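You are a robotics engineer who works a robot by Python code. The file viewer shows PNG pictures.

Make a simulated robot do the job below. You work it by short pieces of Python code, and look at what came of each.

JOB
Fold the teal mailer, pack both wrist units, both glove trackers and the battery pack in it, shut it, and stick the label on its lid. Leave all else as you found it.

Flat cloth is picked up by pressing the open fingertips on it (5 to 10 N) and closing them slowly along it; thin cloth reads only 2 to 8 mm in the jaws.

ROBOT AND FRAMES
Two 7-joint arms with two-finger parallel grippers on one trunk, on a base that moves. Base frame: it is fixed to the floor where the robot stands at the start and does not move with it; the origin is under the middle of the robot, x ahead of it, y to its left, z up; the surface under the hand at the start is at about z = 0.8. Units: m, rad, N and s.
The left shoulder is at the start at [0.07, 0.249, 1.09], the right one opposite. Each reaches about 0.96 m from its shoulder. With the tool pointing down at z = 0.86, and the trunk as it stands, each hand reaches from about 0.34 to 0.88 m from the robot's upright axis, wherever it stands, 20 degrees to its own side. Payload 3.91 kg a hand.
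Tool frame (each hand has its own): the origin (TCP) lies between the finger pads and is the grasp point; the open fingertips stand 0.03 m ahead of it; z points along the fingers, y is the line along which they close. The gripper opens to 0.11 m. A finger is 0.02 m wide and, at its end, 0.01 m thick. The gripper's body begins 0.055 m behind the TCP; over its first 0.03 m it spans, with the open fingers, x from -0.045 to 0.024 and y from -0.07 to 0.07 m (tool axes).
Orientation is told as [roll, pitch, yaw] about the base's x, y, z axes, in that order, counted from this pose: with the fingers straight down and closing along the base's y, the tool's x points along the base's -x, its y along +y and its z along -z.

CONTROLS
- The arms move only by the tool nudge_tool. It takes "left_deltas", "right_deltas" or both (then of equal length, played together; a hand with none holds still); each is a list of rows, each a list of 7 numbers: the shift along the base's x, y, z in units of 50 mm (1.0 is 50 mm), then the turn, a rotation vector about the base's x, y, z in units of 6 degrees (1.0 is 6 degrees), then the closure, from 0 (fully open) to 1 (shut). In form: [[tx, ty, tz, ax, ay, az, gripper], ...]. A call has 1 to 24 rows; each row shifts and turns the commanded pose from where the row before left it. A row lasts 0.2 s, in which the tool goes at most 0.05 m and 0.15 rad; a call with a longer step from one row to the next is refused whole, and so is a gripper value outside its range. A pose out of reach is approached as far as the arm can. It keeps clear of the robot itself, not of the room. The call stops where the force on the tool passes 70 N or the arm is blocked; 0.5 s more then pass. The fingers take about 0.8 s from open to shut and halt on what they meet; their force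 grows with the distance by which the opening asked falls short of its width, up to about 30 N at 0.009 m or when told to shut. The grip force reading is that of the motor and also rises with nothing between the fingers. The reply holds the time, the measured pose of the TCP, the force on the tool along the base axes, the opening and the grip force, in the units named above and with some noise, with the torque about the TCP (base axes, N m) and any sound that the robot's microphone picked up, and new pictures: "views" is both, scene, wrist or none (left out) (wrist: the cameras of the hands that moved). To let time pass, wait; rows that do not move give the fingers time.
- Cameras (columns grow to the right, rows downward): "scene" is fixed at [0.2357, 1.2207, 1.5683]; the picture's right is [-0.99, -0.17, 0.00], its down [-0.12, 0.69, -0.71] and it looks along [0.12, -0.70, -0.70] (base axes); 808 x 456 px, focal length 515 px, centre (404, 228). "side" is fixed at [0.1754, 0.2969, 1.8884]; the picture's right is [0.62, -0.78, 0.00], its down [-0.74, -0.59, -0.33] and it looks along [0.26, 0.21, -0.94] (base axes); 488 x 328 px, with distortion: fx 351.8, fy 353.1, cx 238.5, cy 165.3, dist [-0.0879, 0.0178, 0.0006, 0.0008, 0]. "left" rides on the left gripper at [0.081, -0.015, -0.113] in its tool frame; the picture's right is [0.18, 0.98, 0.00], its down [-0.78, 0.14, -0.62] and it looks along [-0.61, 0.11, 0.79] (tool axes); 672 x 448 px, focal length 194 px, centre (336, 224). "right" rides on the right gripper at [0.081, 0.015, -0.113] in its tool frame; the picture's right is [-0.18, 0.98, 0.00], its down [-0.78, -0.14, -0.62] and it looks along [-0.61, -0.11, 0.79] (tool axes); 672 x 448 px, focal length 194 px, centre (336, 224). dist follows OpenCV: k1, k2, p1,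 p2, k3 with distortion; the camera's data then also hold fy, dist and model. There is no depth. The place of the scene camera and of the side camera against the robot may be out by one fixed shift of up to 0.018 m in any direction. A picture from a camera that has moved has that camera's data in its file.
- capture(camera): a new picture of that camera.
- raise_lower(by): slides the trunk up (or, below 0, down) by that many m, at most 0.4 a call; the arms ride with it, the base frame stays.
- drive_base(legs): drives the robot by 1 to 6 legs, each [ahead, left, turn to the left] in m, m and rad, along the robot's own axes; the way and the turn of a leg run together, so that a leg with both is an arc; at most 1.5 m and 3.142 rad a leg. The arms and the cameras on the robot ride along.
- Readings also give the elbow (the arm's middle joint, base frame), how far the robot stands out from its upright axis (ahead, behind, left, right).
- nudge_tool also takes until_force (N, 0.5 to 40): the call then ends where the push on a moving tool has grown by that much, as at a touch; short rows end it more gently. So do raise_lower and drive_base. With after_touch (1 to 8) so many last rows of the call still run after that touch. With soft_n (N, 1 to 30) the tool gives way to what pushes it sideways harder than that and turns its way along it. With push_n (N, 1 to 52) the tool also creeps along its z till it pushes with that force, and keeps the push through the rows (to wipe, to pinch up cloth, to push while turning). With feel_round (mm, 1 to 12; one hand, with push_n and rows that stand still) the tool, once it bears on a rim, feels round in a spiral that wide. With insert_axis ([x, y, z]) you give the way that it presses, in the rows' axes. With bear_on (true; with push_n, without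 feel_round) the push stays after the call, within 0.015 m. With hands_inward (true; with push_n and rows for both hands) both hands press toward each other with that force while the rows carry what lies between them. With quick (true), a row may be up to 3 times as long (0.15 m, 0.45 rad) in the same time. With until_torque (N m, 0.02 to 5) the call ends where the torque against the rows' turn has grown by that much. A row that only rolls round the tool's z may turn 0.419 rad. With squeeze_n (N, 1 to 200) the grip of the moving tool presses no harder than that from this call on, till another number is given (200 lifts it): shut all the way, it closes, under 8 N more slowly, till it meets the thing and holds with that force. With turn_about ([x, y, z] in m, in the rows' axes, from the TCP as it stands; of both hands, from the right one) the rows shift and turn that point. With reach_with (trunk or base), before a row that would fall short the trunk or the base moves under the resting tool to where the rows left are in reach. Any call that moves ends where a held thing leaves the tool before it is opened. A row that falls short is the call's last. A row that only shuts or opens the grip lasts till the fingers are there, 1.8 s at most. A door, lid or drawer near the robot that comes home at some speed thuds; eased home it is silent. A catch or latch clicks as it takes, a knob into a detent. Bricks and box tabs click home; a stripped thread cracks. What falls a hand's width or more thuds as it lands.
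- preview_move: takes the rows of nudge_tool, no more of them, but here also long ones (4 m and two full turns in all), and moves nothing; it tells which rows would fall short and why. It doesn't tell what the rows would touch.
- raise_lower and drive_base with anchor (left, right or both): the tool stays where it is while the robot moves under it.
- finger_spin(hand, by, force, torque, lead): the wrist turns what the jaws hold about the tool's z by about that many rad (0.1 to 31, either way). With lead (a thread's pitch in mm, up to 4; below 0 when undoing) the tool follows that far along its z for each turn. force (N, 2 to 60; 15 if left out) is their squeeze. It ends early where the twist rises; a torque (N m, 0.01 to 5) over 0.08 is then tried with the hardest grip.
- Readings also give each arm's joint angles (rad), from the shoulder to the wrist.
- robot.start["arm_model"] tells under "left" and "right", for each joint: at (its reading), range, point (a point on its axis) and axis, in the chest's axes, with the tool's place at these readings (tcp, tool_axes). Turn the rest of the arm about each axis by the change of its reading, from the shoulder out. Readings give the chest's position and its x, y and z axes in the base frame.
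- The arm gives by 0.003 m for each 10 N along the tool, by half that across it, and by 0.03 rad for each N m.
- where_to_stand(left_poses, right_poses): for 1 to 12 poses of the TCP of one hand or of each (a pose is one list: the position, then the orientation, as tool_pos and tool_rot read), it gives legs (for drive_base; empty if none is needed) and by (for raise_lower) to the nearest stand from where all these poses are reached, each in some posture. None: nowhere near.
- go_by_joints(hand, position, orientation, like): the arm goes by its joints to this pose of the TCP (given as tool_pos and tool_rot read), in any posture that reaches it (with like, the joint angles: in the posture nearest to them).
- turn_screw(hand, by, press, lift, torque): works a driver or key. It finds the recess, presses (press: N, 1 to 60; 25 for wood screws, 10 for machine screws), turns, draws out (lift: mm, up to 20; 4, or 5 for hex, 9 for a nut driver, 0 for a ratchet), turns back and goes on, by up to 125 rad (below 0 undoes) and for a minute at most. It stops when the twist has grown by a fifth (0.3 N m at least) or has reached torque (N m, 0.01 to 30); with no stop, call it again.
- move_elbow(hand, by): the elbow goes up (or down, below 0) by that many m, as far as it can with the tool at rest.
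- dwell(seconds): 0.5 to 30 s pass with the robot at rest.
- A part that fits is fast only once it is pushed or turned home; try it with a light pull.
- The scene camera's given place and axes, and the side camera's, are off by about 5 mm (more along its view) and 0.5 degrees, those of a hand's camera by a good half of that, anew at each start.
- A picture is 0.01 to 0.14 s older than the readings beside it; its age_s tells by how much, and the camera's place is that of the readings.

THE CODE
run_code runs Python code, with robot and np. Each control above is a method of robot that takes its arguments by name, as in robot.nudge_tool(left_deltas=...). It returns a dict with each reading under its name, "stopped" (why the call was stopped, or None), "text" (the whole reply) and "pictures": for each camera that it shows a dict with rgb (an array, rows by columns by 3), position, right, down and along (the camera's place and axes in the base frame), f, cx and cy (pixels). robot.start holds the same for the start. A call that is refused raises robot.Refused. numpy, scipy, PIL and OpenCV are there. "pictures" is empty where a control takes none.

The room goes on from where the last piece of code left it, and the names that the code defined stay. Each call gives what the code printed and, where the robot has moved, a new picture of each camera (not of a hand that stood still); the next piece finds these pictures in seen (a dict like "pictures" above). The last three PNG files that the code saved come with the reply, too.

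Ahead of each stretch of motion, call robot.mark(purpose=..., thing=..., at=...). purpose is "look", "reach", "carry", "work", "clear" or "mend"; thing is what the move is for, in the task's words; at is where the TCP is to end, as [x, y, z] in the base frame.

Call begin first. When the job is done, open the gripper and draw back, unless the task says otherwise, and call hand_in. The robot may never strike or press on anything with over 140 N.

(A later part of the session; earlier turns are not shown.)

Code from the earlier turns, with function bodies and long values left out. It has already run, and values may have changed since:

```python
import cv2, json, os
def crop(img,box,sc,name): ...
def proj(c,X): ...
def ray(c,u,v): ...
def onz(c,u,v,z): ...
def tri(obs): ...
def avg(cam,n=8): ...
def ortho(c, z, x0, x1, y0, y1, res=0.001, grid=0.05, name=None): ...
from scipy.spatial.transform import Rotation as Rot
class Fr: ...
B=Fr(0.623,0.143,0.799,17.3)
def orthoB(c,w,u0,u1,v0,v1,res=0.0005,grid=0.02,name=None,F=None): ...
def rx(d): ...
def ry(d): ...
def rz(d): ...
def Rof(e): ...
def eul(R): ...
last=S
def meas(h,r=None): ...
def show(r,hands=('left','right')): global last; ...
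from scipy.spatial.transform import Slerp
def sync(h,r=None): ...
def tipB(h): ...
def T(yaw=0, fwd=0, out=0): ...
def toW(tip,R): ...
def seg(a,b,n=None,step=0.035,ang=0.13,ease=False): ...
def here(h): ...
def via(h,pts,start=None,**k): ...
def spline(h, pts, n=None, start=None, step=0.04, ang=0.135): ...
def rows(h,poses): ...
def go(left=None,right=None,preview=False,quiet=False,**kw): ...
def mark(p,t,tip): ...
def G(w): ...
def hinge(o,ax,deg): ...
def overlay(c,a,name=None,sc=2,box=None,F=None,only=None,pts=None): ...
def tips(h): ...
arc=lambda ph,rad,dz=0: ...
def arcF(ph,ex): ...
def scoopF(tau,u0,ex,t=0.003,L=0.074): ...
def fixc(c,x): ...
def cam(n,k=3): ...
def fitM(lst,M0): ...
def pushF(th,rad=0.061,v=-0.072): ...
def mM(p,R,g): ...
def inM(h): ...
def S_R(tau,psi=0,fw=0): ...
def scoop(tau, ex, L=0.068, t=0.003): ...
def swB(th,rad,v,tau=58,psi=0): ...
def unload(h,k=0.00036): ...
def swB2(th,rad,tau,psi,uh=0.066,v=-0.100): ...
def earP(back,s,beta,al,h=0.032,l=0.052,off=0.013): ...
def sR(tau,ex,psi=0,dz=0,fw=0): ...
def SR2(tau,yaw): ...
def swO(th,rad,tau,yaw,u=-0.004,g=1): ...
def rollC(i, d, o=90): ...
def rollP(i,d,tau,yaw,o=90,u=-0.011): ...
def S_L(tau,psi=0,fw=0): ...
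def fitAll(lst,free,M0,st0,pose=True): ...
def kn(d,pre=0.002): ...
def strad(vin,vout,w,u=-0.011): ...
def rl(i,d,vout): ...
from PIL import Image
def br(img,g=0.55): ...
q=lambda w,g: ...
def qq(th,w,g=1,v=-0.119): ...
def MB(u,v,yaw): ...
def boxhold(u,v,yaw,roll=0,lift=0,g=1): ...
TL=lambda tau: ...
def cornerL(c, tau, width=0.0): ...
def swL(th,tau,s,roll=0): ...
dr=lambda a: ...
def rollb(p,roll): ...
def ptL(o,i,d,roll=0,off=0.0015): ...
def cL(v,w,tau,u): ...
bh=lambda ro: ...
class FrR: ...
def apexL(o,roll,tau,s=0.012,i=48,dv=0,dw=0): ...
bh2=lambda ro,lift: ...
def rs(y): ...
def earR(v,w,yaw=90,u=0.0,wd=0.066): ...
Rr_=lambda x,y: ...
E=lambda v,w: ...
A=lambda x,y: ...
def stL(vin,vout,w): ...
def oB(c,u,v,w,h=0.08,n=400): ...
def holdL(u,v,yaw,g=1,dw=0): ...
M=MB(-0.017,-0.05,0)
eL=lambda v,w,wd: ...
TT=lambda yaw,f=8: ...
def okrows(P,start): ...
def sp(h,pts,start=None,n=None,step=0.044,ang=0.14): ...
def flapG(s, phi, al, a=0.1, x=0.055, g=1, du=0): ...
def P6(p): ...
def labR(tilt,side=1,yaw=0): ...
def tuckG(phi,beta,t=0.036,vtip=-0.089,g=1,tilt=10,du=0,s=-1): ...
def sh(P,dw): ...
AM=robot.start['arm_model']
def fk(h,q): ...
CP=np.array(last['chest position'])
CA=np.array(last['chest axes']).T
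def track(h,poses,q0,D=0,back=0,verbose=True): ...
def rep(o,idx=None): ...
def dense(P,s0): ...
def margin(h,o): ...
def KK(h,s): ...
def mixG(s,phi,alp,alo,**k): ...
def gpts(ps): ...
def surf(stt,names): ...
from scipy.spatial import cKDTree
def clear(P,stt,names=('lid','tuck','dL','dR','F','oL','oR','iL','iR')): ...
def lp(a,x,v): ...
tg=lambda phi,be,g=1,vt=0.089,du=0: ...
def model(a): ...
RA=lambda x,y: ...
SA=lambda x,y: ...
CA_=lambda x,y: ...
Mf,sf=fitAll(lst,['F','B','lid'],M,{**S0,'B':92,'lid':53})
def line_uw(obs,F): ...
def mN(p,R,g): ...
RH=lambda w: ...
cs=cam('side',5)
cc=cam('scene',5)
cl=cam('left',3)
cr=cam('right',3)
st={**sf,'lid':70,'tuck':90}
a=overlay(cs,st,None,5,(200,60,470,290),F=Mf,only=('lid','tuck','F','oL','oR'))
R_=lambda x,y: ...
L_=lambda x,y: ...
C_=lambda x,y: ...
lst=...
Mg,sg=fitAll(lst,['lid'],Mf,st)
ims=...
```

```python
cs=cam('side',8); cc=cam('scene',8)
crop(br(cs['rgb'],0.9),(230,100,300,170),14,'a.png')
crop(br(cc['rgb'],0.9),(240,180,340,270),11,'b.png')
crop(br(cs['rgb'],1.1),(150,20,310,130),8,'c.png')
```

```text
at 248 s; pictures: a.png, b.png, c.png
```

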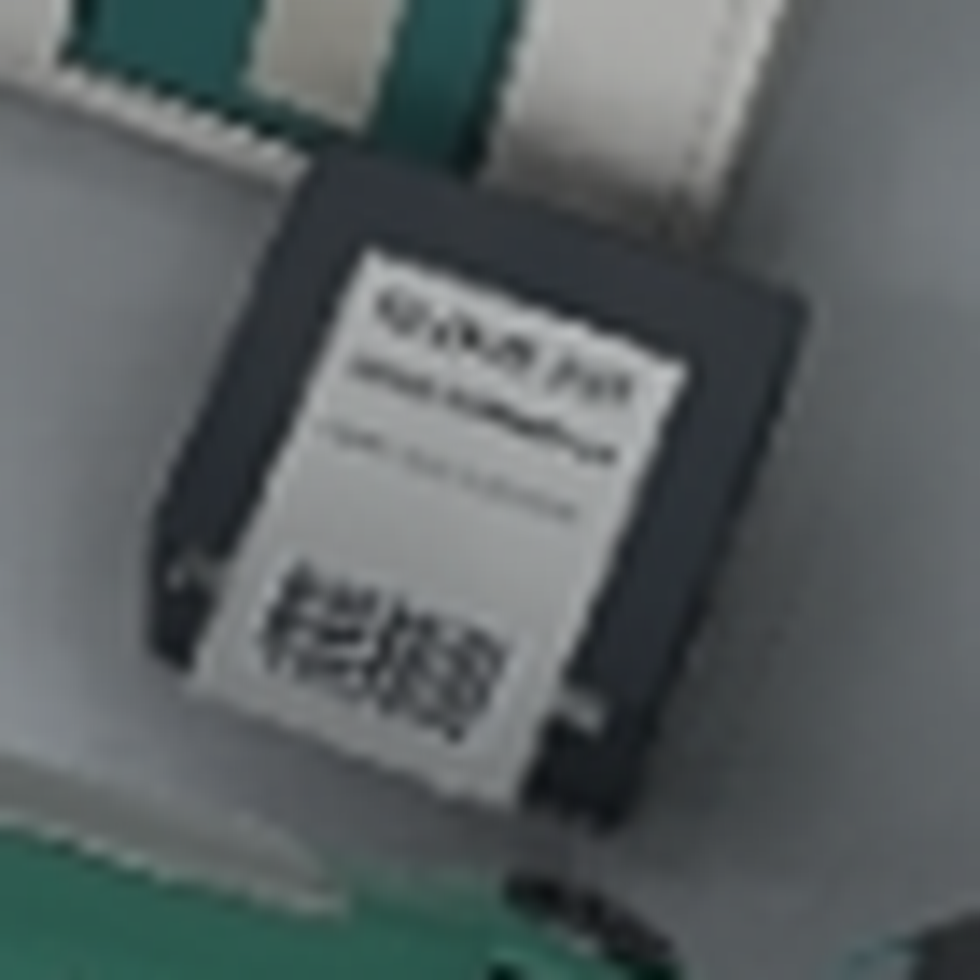

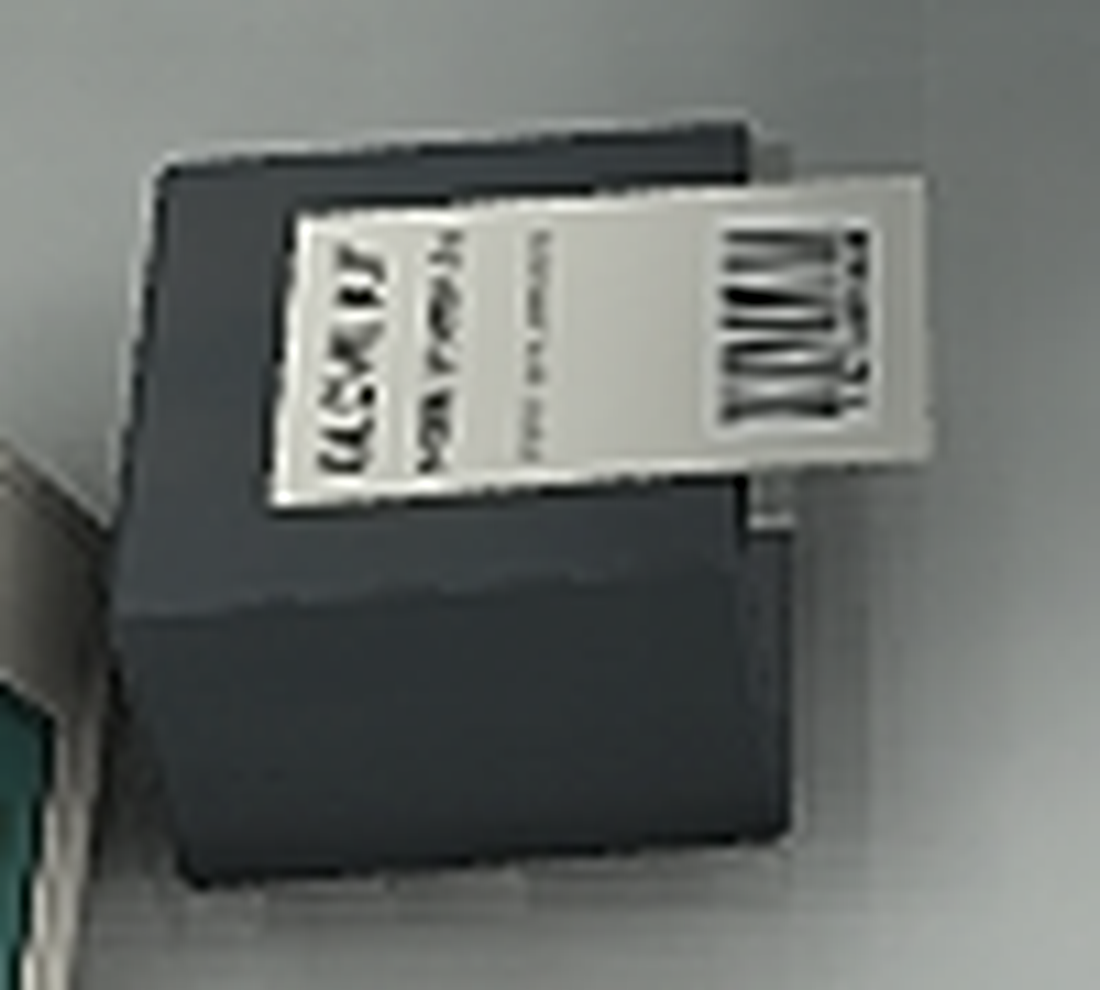

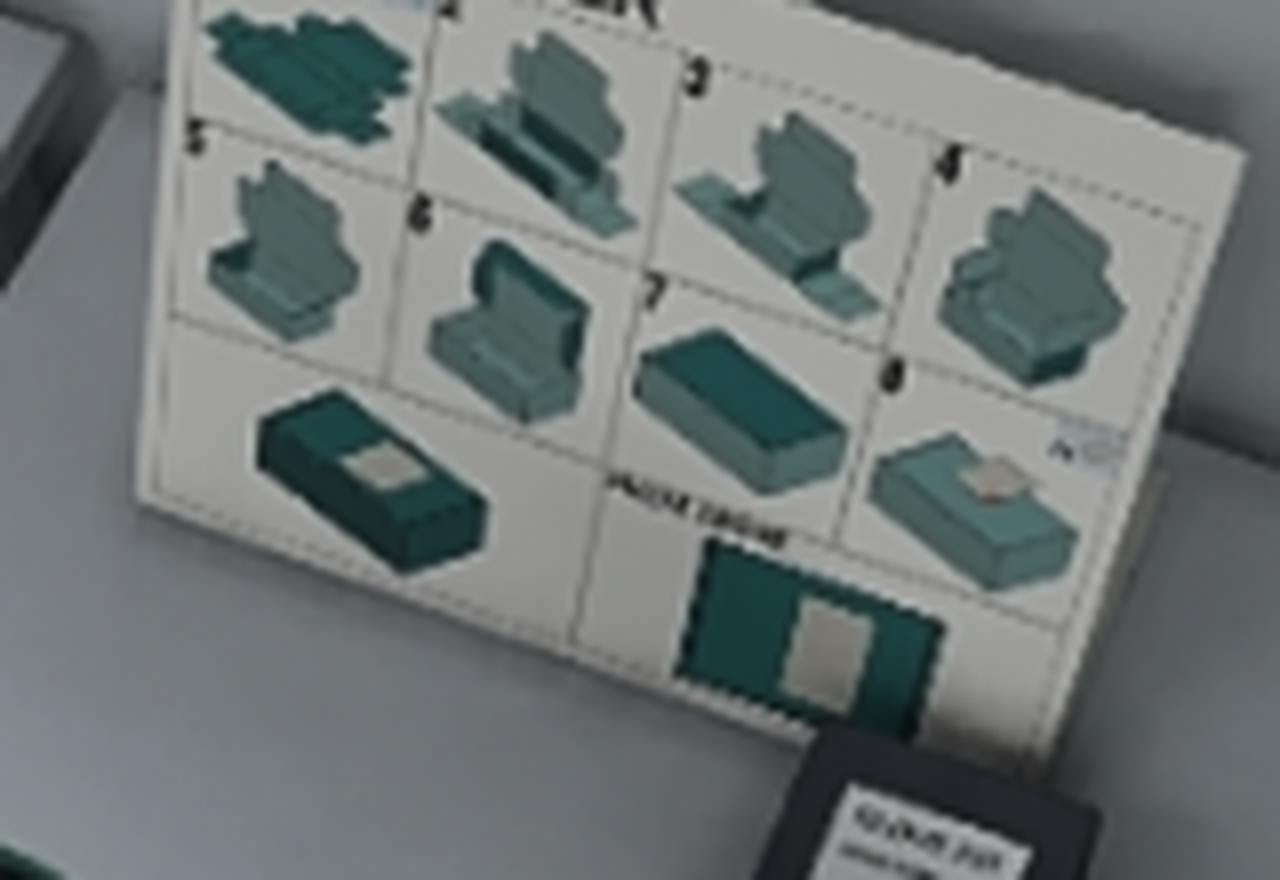

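```python
S_=lambda x,y:(cs,230+x/14,100+y/14); C2=lambda x,y:(cc,240+x/11,180+y/11)
pts={'lab backL':(S_(370,248),C2(272,508)),'lab backR':(S_(690,367),C2(300,212)),'lab frontR':(S_(513,808),C2(924,174)),'lab frontL':(S_(188,682),C2(934,461)),
'disp backR':(S_(808,297),C2(161,168)),'disp backL':(S_(315,138),C2(112,622)),'disp frontL':(S_(150,520),C2(748,566)),'bar R':(S_(600,722),C2(793,143)),'bar L':(S_(170,583),C2(793,524)),'disp foot FL':(S_(150,648),C2(788,838))}
for k,o in pts.items():
    X,e=tri(o); print(k,B.b(X),e)
```

```text
lab backL [0.1165 0.4068 0.0779] [array([ 0. , -0.1]), array([0.2, 0.1])]
lab backR [0.1155 0.3289 0.0786] [array([ 0.1, -0.2]), array([0.4, 0.1])]
lab frontR [0.0011 0.3299 0.0767] [array([ 0.1, -0.1]), array([0.3, 0.1])]
lab frontL [0.0018 0.407  0.0762] [array([-0.1,  0.1]), array([-0.1, -0.1])]
disp backR [0.143  0.3098 0.0761] [array([ 0. , -0.1]), array([0.2, 0.1])]
disp backL [0.1417 0.4289 0.0742] [array([ 0.3, -0.5]), array([0.9, 0.3])]
disp frontL [0.0348 0.4292 0.076 ] [array([-0.1,  0.1]), array([-0.2, -0.1])]
bar R [0.0259 0.319  0.078 ] [array([-0.1,  0.1]), array([-0.1, -0. ])]
bar L [0.0251 0.4193 0.0745] [array([ 0.3, -0.4]), array([0.8, 0.3])]
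disp foot FL [0.0354 0.428  0.0038] [array([ 0.1, -0.1]), array([0.3, 0.1])]
at 248 s; pictures: none, as the robot has not moved
```

```python
def mG(p,R,g): return (B.b(Mg.w(p)),R,g)
pL,RL,gL=here('left'); pR,RR,gR=here('right')
p0=Mg.b(B.w(pR)); r0=0.136
Rp=[]
for ph in np.linspace(19.5,-1.1,12):
    a=np.radians(ph); Rp.append(mG((0.079-r0*np.cos(a)+0.010,p0[1],0.0795+r0*np.sin(a)),RR,1.0))
vdir=B.R.T@Mg.R[:,1]
ds=[0.007,0.013,0.018,0.023,0.028,0.033,0.038,0.043,0.048,0.053,0.058,0.063]
Lp=[(pL+vdir*d+np.array([0,0,0.17*d]),RL,gL) for d in ds]
print(np.round([p[0] for p in Rp],4))
mark('work','mailer lid',Rp[-1][0])
r=go(left=Lp,right=Rp,until_force=15,views='both')
```

```text
[[-0.0595 -0.0549  0.1254]
 [-0.0609 -0.0548  0.1212]
 [-0.0621 -0.0546  0.1169]
 [-0.0633 -0.0546  0.1126]
 [-0.0643 -0.0545  0.1083]
 [-0.0651 -0.0544  0.1039]
 [-0.0658 -0.0543  0.0995]
 [-0.0664 -0.0543  0.0951]
 [-0.0668 -0.0543  0.0907]
 [-0.0671 -0.0542  0.0863]
 [-0.0672 -0.0542  0.0818]
 [-0.0672 -0.0542  0.0774]]
t 250.6 stopped: None
  left tip [-0.0812  0.1532  0.1104] rpy [ 46.5  75.3 135.8] F [ 0.1 -0.1 -0.1] T [-0.02  0.02  0.  ] w 0.0101 0.0 q [ 1.57  0.9  -2.33  1.87 -2.71 -0.72  0.81]
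  right tip [-0.0672 -0.0517  0.0796] rpy [-0.3  0.3  0. ] F [0.8 0.6 3.2] T [ 0.03  0.02 -0.04] w 0.0 22.9 q [ 1.36  0.59 -1.62  1.98 -1.8   1.49 -1.74]
  > left joints allow a turn about the tool's z of: [3.84, -2.269]
  > right joints allow a turn about the tool's z of: [4.887, -1.222]
at 251 s; pictures: scene, right, left, side
```

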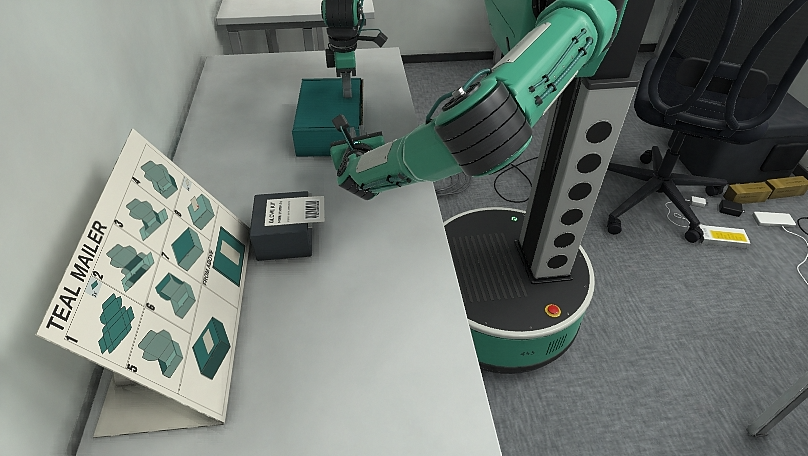

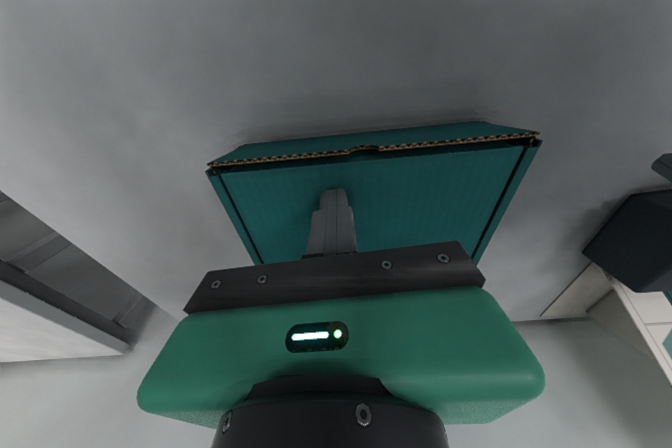

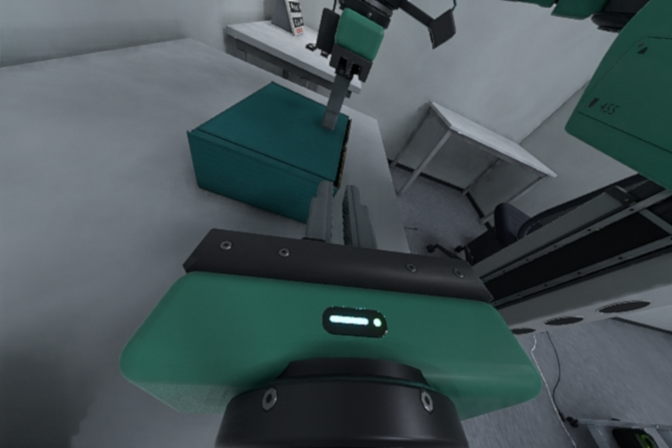

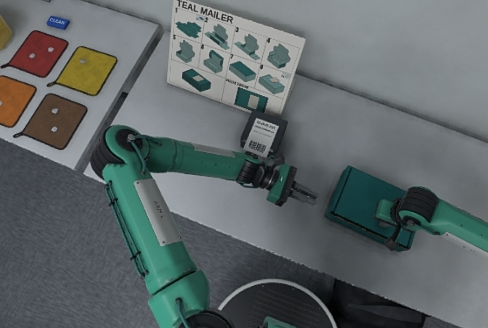

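```python
cl=cam('left',3); cr=cam('right',3); cs=cam('side',4); cc=cam('scene',4)
a=cv2.resize(br(cl['rgb'],0.7)[60:240,170:380],None,fx=6,fy=6,interpolation=cv2.INTER_CUBIC); Image.fromarray(a).save('a.png')
a=cv2.resize(br(cr['rgb'],0.7)[100:280,190:560],None,fx=4,fy=4,interpolation=cv2.INTER_CUBIC); Image.fromarray(a).save('b.png')
crop(br(cc['rgb'],0.7),(280,60,380,170),9,'c.png')
```

```text
at 251 s; pictures: a.png, b.png, c.png
```

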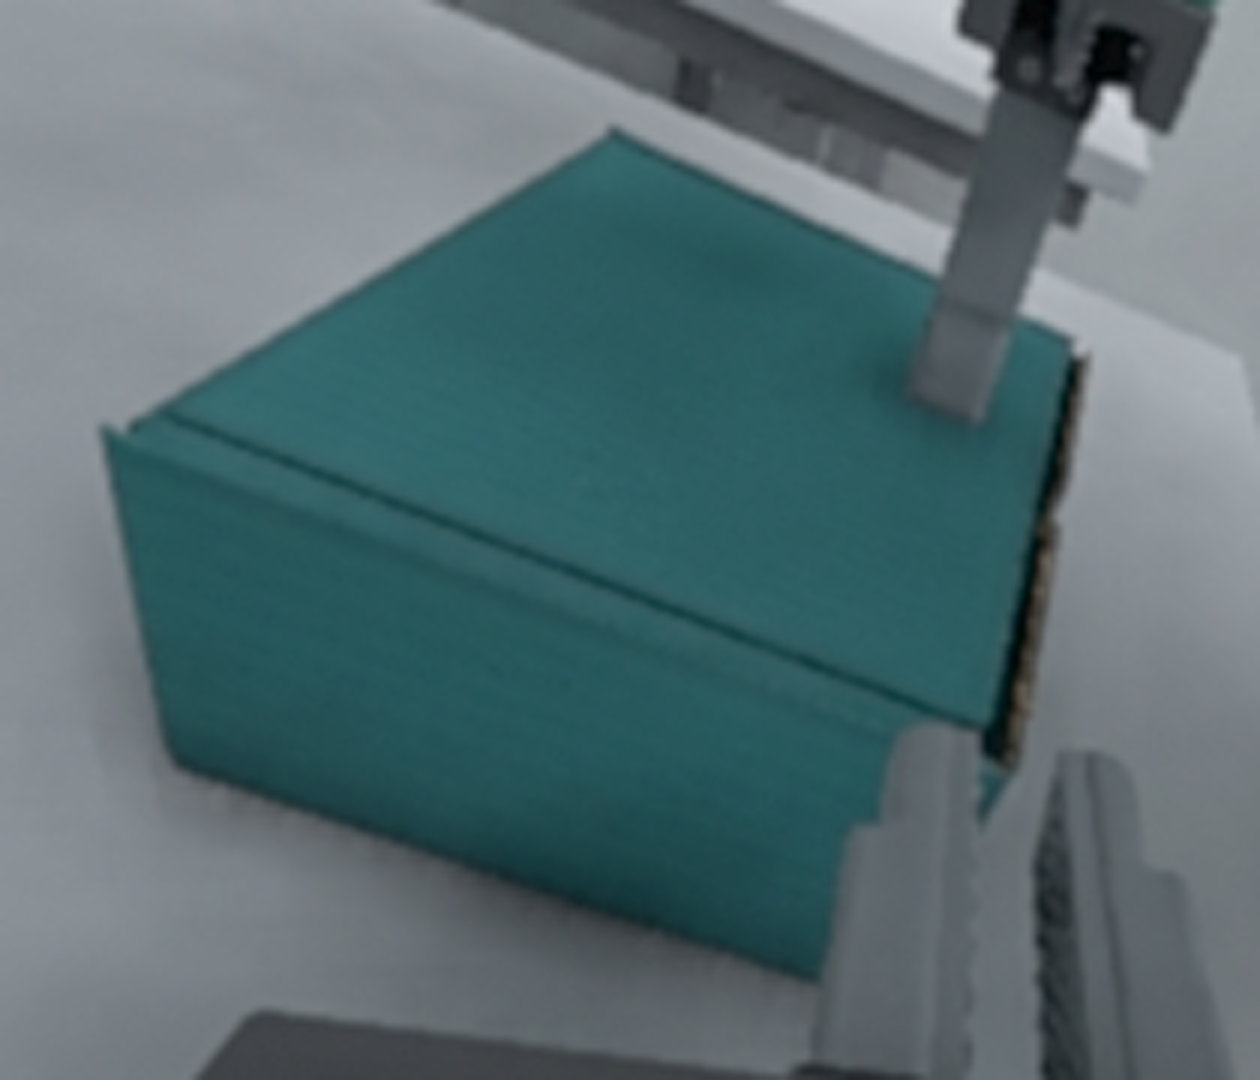

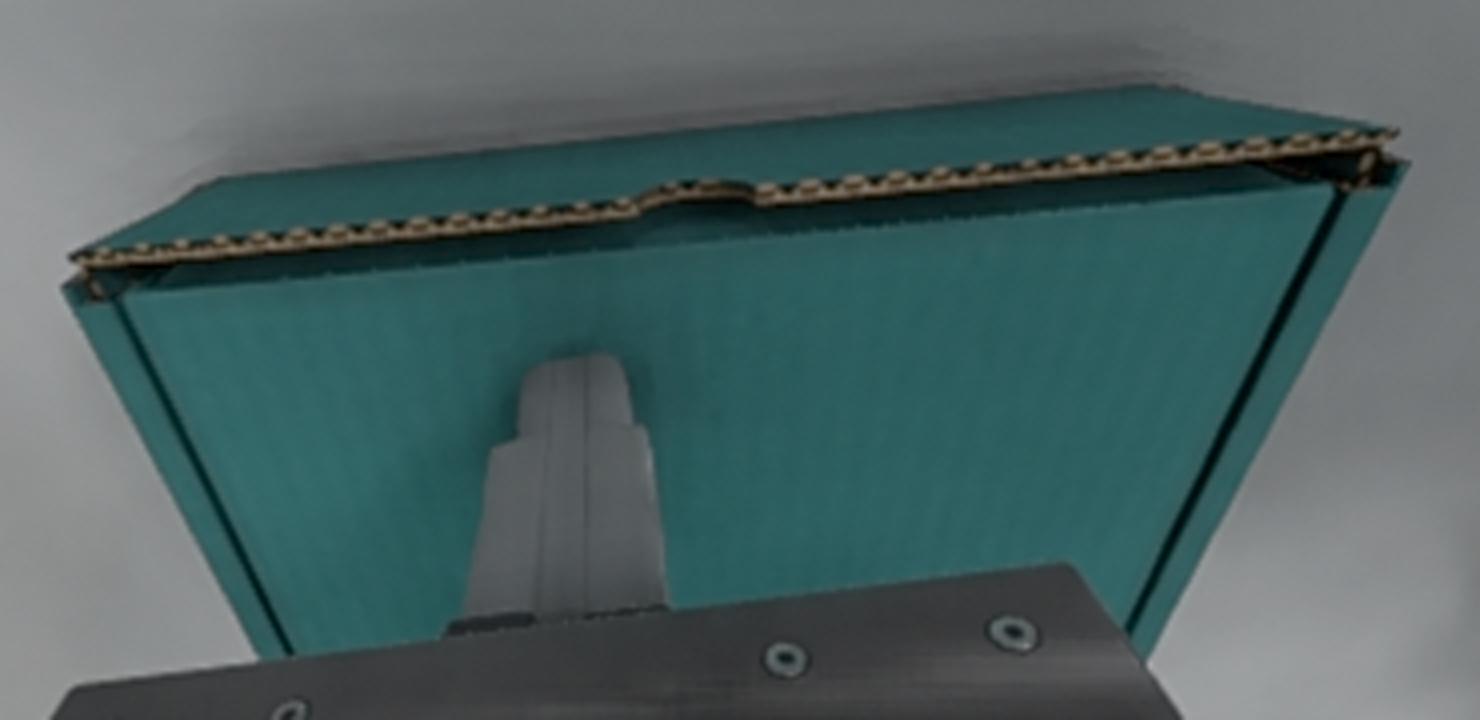

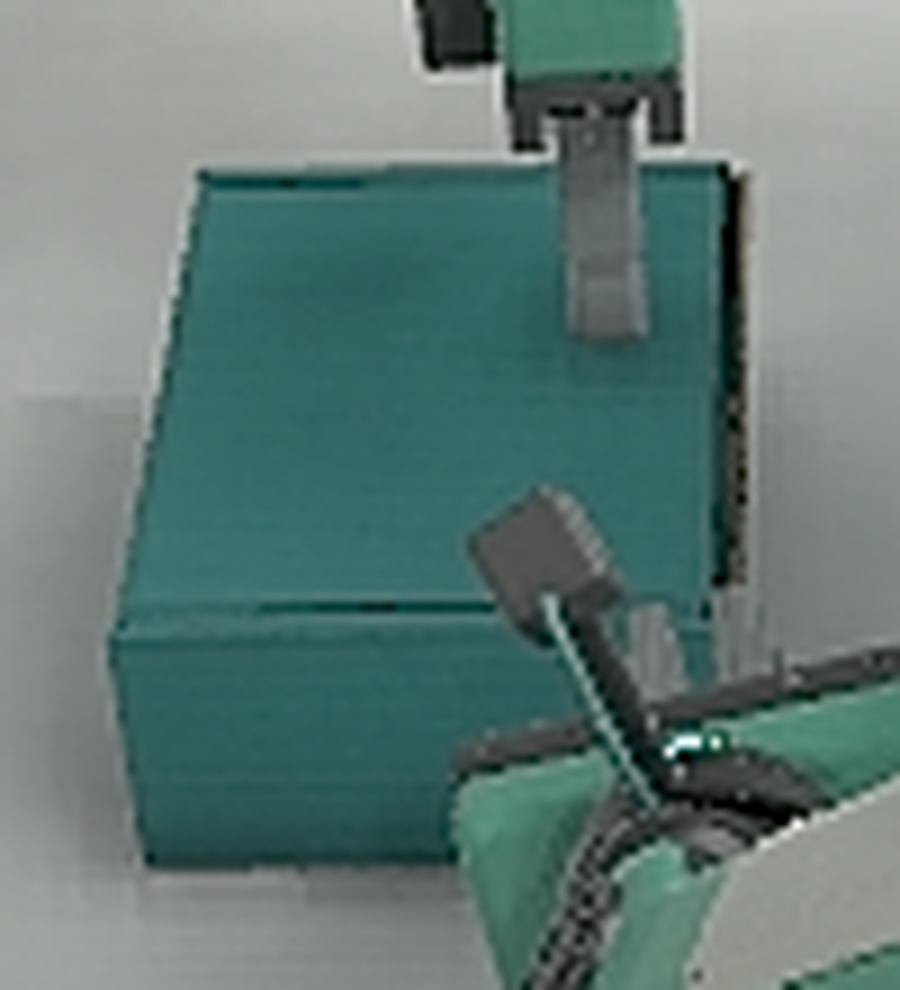

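```python
pR,RR,gR=here('right')
Rp=[(pR+[0,0,-0.002*i],RR,1.0) for i in (1,2,3)]
mark('work','mailer lid',Rp[-1][0])
r=go(right=Rp,until_force=9)
cl=cam('left',3); cr=cam('right',3)
a=cv2.resize(br(cl['rgb'],0.7)[60:240,170:380],None,fx=6,fy=6,interpolation=cv2.INTER_CUBIC); Image.fromarray(a).save('a.png')
a=cv2.resize(br(cr['rgb'],0.7)[100:280,190:560],None,fx=4,fy=4,interpolation=cv2.INTER_CUBIC); Image.fromarray(a).save('b.png')
```

```text
t 251.5 stopped: None
  right tip [-0.0681 -0.0516  0.0755] rpy [-0.2  0.   0.1] F [0.4 0.2 7.2] T [ 0.01 -0.09 -0.02] w 0.0 23.0 q [ 1.35  0.59 -1.62  1.98 -1.82  1.48 -1.74]
  > right joints allow a turn about the tool's z of: [4.887, -1.222]
at 252 s; pictures: scene, right, side, a.png, b.png
```

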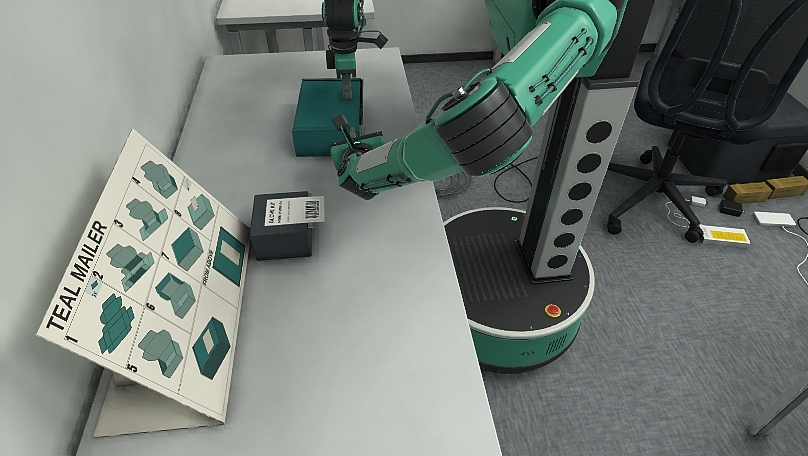

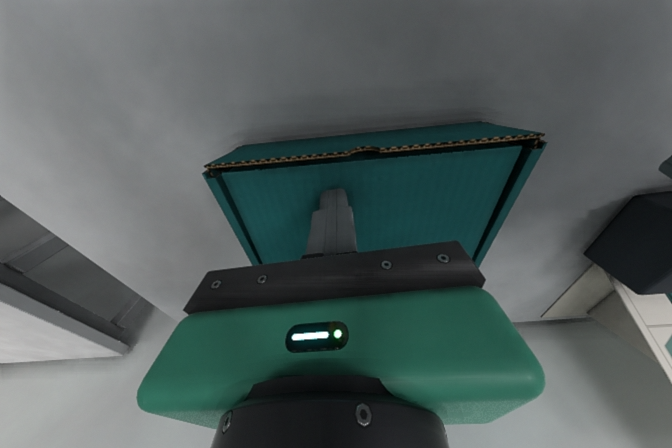

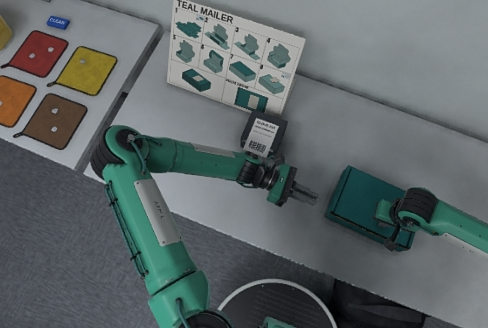

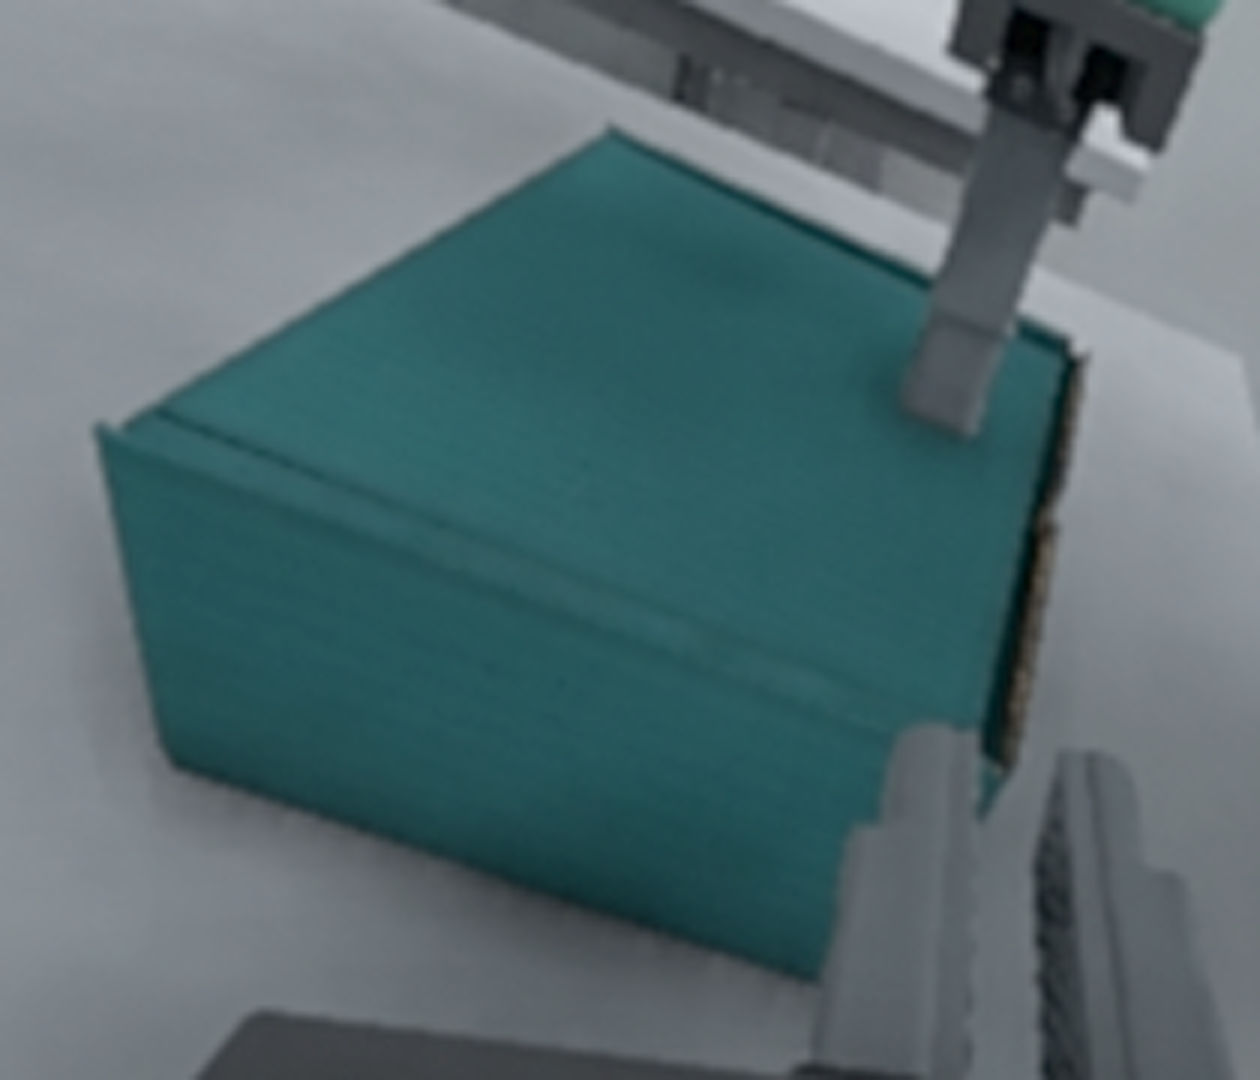

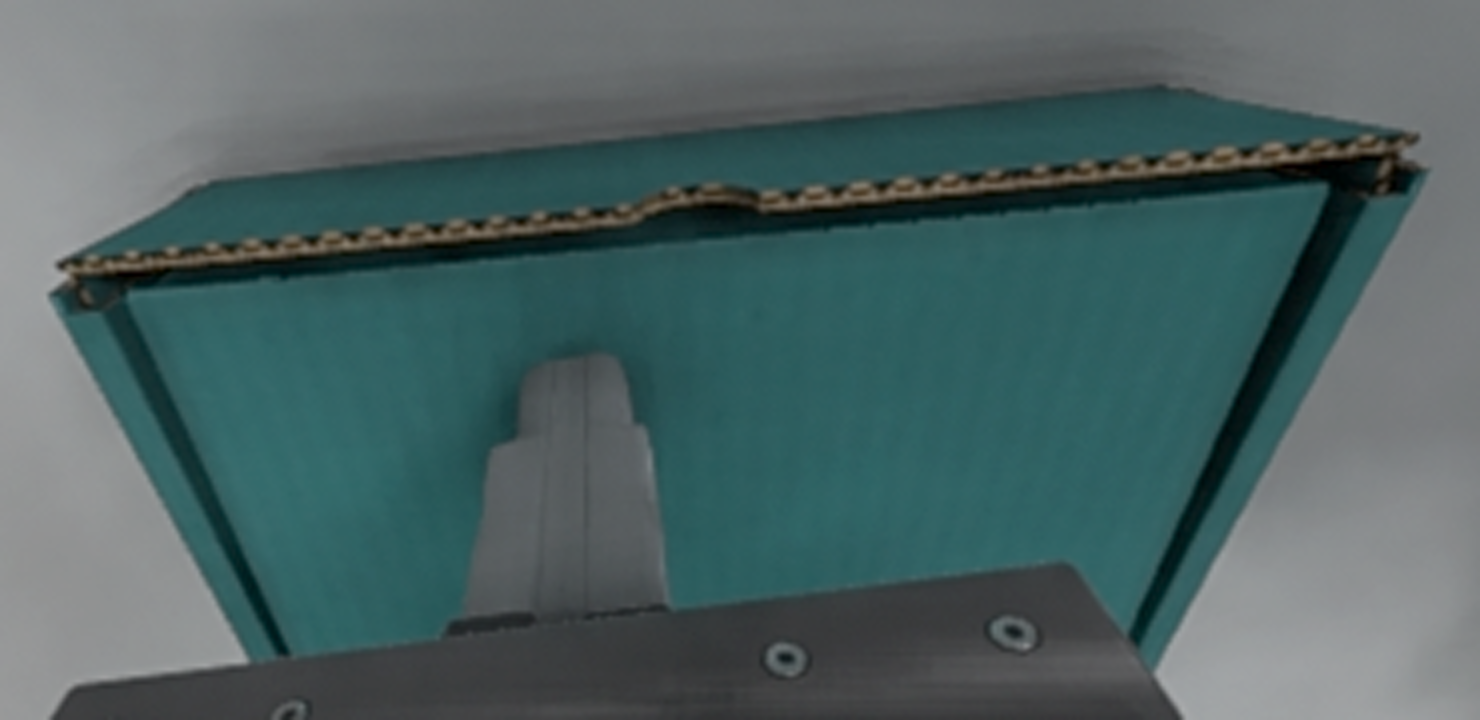

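```python
print(labR(5,-1).round(2)); print(here('left')[1].round(2))
qL=last['left_joint angles']; print(np.array(AM['left']['range']).round(2).tolist())
print('shoulder',B.b(CP+[0,0,0.12]+CA@fk('left',np.array(qL))[2][1]))
pL,RL,gL=here('left')
for tilt,yaw in ((4,0),(8,0),(4,-20)):
    Rg=labR(tilt,-1,yaw); Rm=Slerp([0,1],Rot.from_matrix([RL,Rg]))(0.55).as_matrix()
    Pl=[((-0.07,0.27,0.125),Rm,G(.03)),((-0.04,0.368,0.081),Rg,G(.03)),((0.016,0.368,0.077),Rg,G(.03)),((-0.03,0.368,0.12),labR(12,-1,yaw),1),((-0.06,0.15,0.13),labR(12,-1,yaw-3),1),(B.b(Mg.w((-0.0425,-0.018,0.09))),labR(12,-1,yaw-4.9),1),(B.b(Mg.w((-0.1,-0.018,0.095))),labR(12,-1,yaw-4.9),1)]
    Pl=[(np.array(p),R,g) for p,R,g in Pl]
    D_,idx=dense(Pl,here('left')); o=track('left',D_,qL,D=0.12); print(tilt,yaw); rep(o,idx)
    go(left=Pl,preview=True) if False else None
    rr=robot.preview_move(left_deltas=rows('left',Pl)[0]); print(rr['text'])
```

```text
[[-0.    0.09  1.  ]
 [ 1.    0.    0.  ]
 [-0.    1.   -0.09]]
[[ 0.18 -0.98 -0.03]
 [-0.17 -0.   -0.98]
 [ 0.97  0.18 -0.17]]
[[-1.15, 2.97], [-0.4, 2.57], [-2.57, 2.57], [0.03, 2.51], [-2.86, 2.86], [-2.01, 2.01], [-3.0, 3.0]]
shoulder [-0.4904  0.288   0.4099]
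4 0
5 [ 1.09  1.22 -2.06  2.05 -1.8  -0.97  0.55] 0.0 [-0.36  0.66  0.33]
10 [ 0.94  1.19 -1.93  2.16 -0.94 -1.28  0.58] 0.0 [-0.36  0.65  0.31]
12 [ 1.    1.13 -1.89  2.05 -0.86 -1.2   0.59] 0.0 [-0.34  0.64  0.3 ]
14 [ 1.07  1.28 -1.89  2.29 -0.66 -1.15  0.42] 0.0 [-0.38  0.67  0.34]
20 [ 0.99  0.67 -1.83  2.33 -0.54 -1.68  0.13] 0.0 [-0.22  0.52  0.23]
26 [ 0.8   0.17 -1.7   1.94 -0.59 -1.72 -0.02] 0.0 [-0.2   0.34  0.13]
28 [ 0.68  0.16 -1.7   2.04 -0.72 -1.8  -0.11] 0.0 [-0.24  0.33  0.1 ]
every row is in reach
8 0
5 [ 1.1   1.23 -2.06  2.07 -1.76 -0.92  0.54] 0.0 [-0.36  0.66  0.34]
10 [ 0.97  1.21 -1.93  2.2  -0.85 -1.23  0.54] 0.0 [-0.36  0.66  0.32]
12 [ 1.03  1.14 -1.89  2.08 -0.77 -1.15  0.54] 0.0 [-0.34  0.65  0.31]
14 [ 1.08  1.28 -1.9   2.29 -0.66 -1.15  0.42] 0.0 [-0.38  0.67  0.34]
20 [ 0.99  0.67 -1.83  2.33 -0.54 -1.68  0.14] 0.0 [-0.22  0.52  0.23]
26 [ 0.81  0.17 -1.7   1.94 -0.59 -1.72 -0.02] 0.0 [-0.2   0.34  0.13]
28 [ 0.68  0.16 -1.71  2.04 -0.72 -1.8  -0.11] 0.0 [-0.24  0.33  0.1 ]
every row is in reach
4 -20
5 [ 1.24  1.24 -2.16  1.99 -2.04 -0.85  0.85] 0.0 [-0.36  0.66  0.36]
10 [ 1.12  1.31 -2.1   2.08 -1.3  -0.92  0.9 ] 0.0 [-0.39  0.67  0.35]
12 [ 1.16  1.23 -2.06  1.96 -1.25 -0.86  0.94] 0.0 [-0.36  0.66  0.34]
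14 [ 1.27  1.41 -2.07  2.2  -1.01 -0.68  0.69] 0.0 [-0.42  0.68  0.38]
20 [ 1.2   0.86 -2.04  2.35 -0.62 -1.22  0.26] 0.0 [-0.24  0.58  0.3 ]
26 [ 1.07  0.31 -1.93  2.05 -0.49 -1.43  0.16] 0.0 [-0.15  0.39  0.22]
28 [ 1.01  0.28 -1.98  2.16 -0.55 -1.57  0.12] 0.0 [-0.16  0.38  0.2 ]
every row is in reach
at 252 s; pictures: scene, side
```

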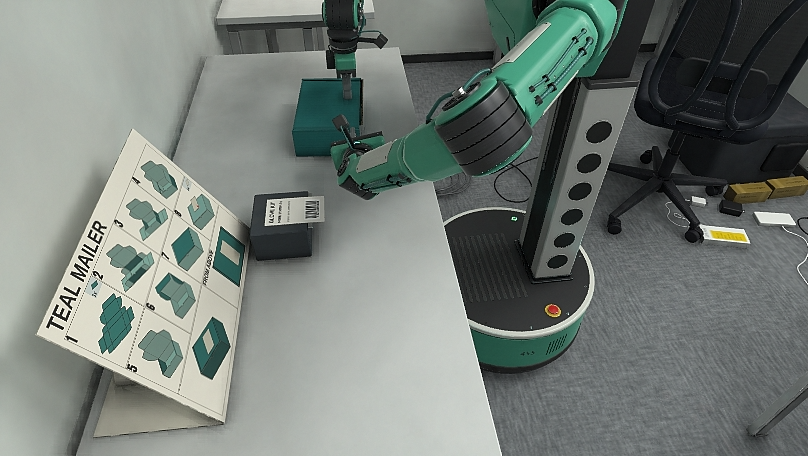

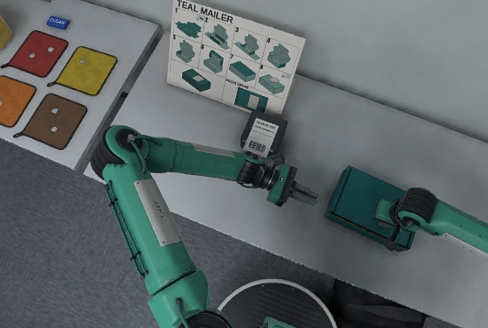

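```python
def LR(tilt,yaw=0): return rz(yaw)@ry(tilt)@labR(0,-1,-20)
print(LR(4).round(3))
pL,RL,gL=here('left'); pR,RR,gR=here('right')
Rg=LR(4); Rm=Slerp([0,1],Rot.from_matrix([RL,Rg]))([0.5,0.9]).as_matrix()
pg=np.array([0.0155,0.368,0.0765]); pre=pg-0.04*Rg[:,2]
PL=sp('left',[(np.array([-0.075,0.285,0.125]),Rm[0],G(.02)),(np.array([-0.05,0.38,0.095]),Rm[1],G(.03)),(pre,Rg,G(.03))])
PR=via('right',[(pR+[0,0,0.014],RR,1.0,2)]); PR+=sp('right',[mG((-0.01,-0.025,0.135),T(-2),1.0),mG((0.04,-0.022,0.155),T(-4.9),1.0)],start=PR[-1],n=7)
obs=np.array([(u,v,w) for u in np.arange(0.035,0.145,0.005) for v in np.arange(0.308,0.432,0.005) for w in (0.01,0.03,0.05,0.076)]+[(u,v,0.077) for u in np.arange(0.0015,0.04,0.003) for v in np.arange(0.329,0.408,0.003)])
K=cKDTree(obs)
gB=lambda p:B.b(M.w(gpts(p)))
print(len(PL),[round(K.query(gB(p))[0].min(),3) for p in PL],[round(gB(p)[:,2].min(),3) for p in PL])
r=go(left=PL,right=PR,preview=True)
if 'every row' in r['text']:
    mark('reach','label',pre); r=go(left=PL,right=PR,views='both')
```

```text
[[ 0.341  0.07   0.937]
 [ 0.94   0.    -0.342]
 [-0.024  0.998 -0.066]]
15 [np.float64(0.031), np.float64(0.04), np.float64(0.042), np.float64(0.043), np.float64(0.046), np.float64(0.052), np.float64(0.062), np.float64(0.072), np.float64(0.068), np.float64(0.064), np.float64(0.059), np.float64(0.053), np.float64(0.048), np.float64(0.041), np.float64(0.025)] [np.float64(0.073), np.float64(0.071), np.float64(0.068), np.float64(0.06), np.float64(0.051), np.float64(0.044), np.float64(0.04), np.float64(0.038), np.float64(0.034), np.float64(0.029), np.float64(0.026), np.float64(0.023), np.float64(0.022), np.float64(0.02), np.float64(0.014)]
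15 rows; every row is in reach
t 256.2 stopped: None
  left tip [-0.0234  0.3842  0.0801] rpy [  85.9   -1.4 -110.4] F [ 0.1 -0.  -0.1] T [-0.02 -0.    0.  ] w 0.0297 0.1 q [ 1.13  1.31 -2.09  2.03 -1.33 -0.89  0.97]
  right tip [ 0.0201 -0.0552  0.1563] rpy [-0.2  0.2 -5.1] F [ 0.2  1.  -0.2] T [ 0.05 -0.01  0.  ] w 0.0 23.3 q [ 1.46  0.54 -1.52  1.74 -1.66  1.58 -1.85]
  > left joints allow a turn about the tool's z of: [4.014, -1.92]
  > right joints allow a turn about the tool's z of: [4.887, -1.047]
at 256 s; pictures: scene, right, left, side
```

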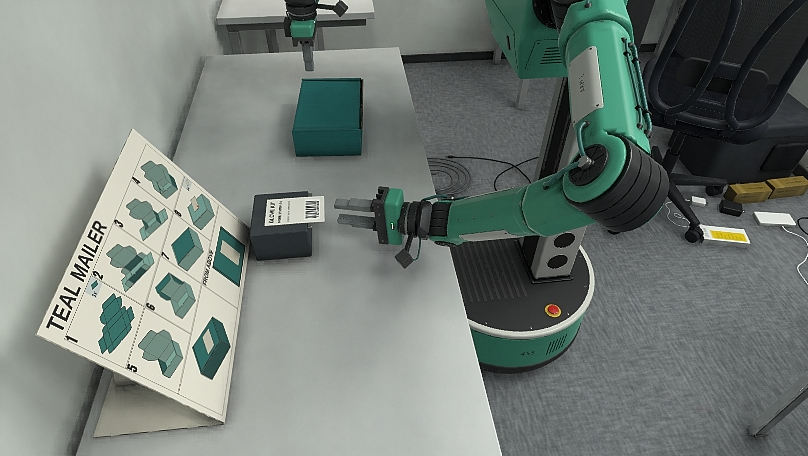

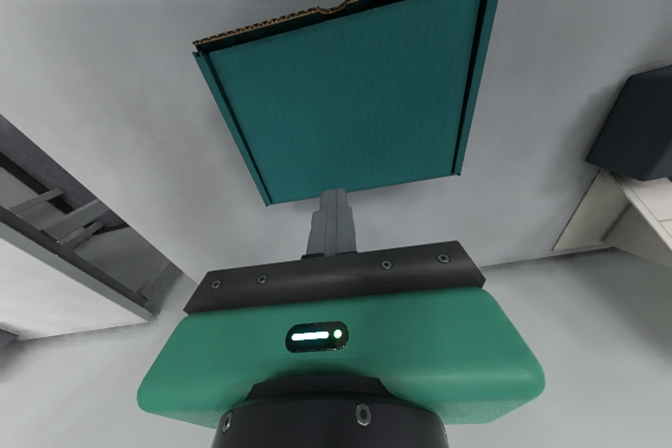

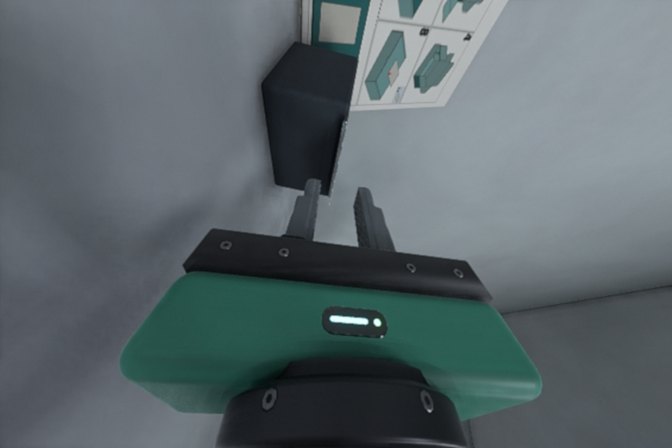

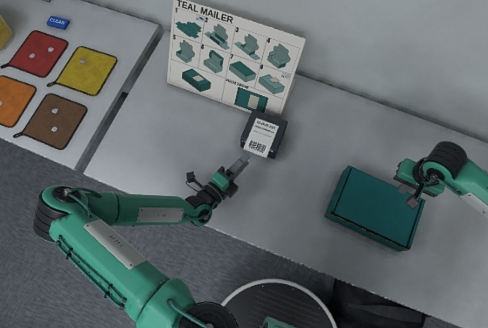

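```python
cl=cam('left',4); cr=cam('right',3); cs=cam('side',5); cc=cam('scene',5)
print('cam',B.b(cl['position']))
sc=7; box=(280,90,400,240)
im=br(cv2.resize(cl['rgb'],None,fx=sc,fy=sc,interpolation=cv2.INTER_CUBIC),0.6).copy()
lab=[(0.1165,0.407,0.078),(0.1155,0.329,0.078),(0.0015,0.33,0.0765),(0.0015,0.407,0.0765)]
for p in lab+[(0.025,0.419,0.076),(0.025,0.319,0.076),(0.035,0.429,0.076),(0.035,0.428,0.0005),(0.035,0.309,0.0005)]:
    q=proj(cl,B.w(p))[0]*sc; cv2.circle(im,(int(q[0]),int(q[1])),4,(255,0,0),1)
p,R=meas('left',last)
for y in (0.015,-0.015):
  for x in (0.01,-0.01):
    q=proj(cl,p+R@[x,y,0.03])[0]*sc; cv2.circle(im,(int(q[0]),int(q[1])),4,(255,255,0),1)
Image.fromarray(im[box[1]*sc:box[3]*sc,box[0]*sc:box[2]*sc]).save('a.png')
crop(br(cl['rgb'],0.8),(290,0,510,120),6,'b.png')
crop(br(cc['rgb'],0.9),(190,205,270,305),11,'c.png')
```

```text
cam [-0.1353  0.5061  0.0722]
at 256 s; pictures: a.png, b.png, c.png
```

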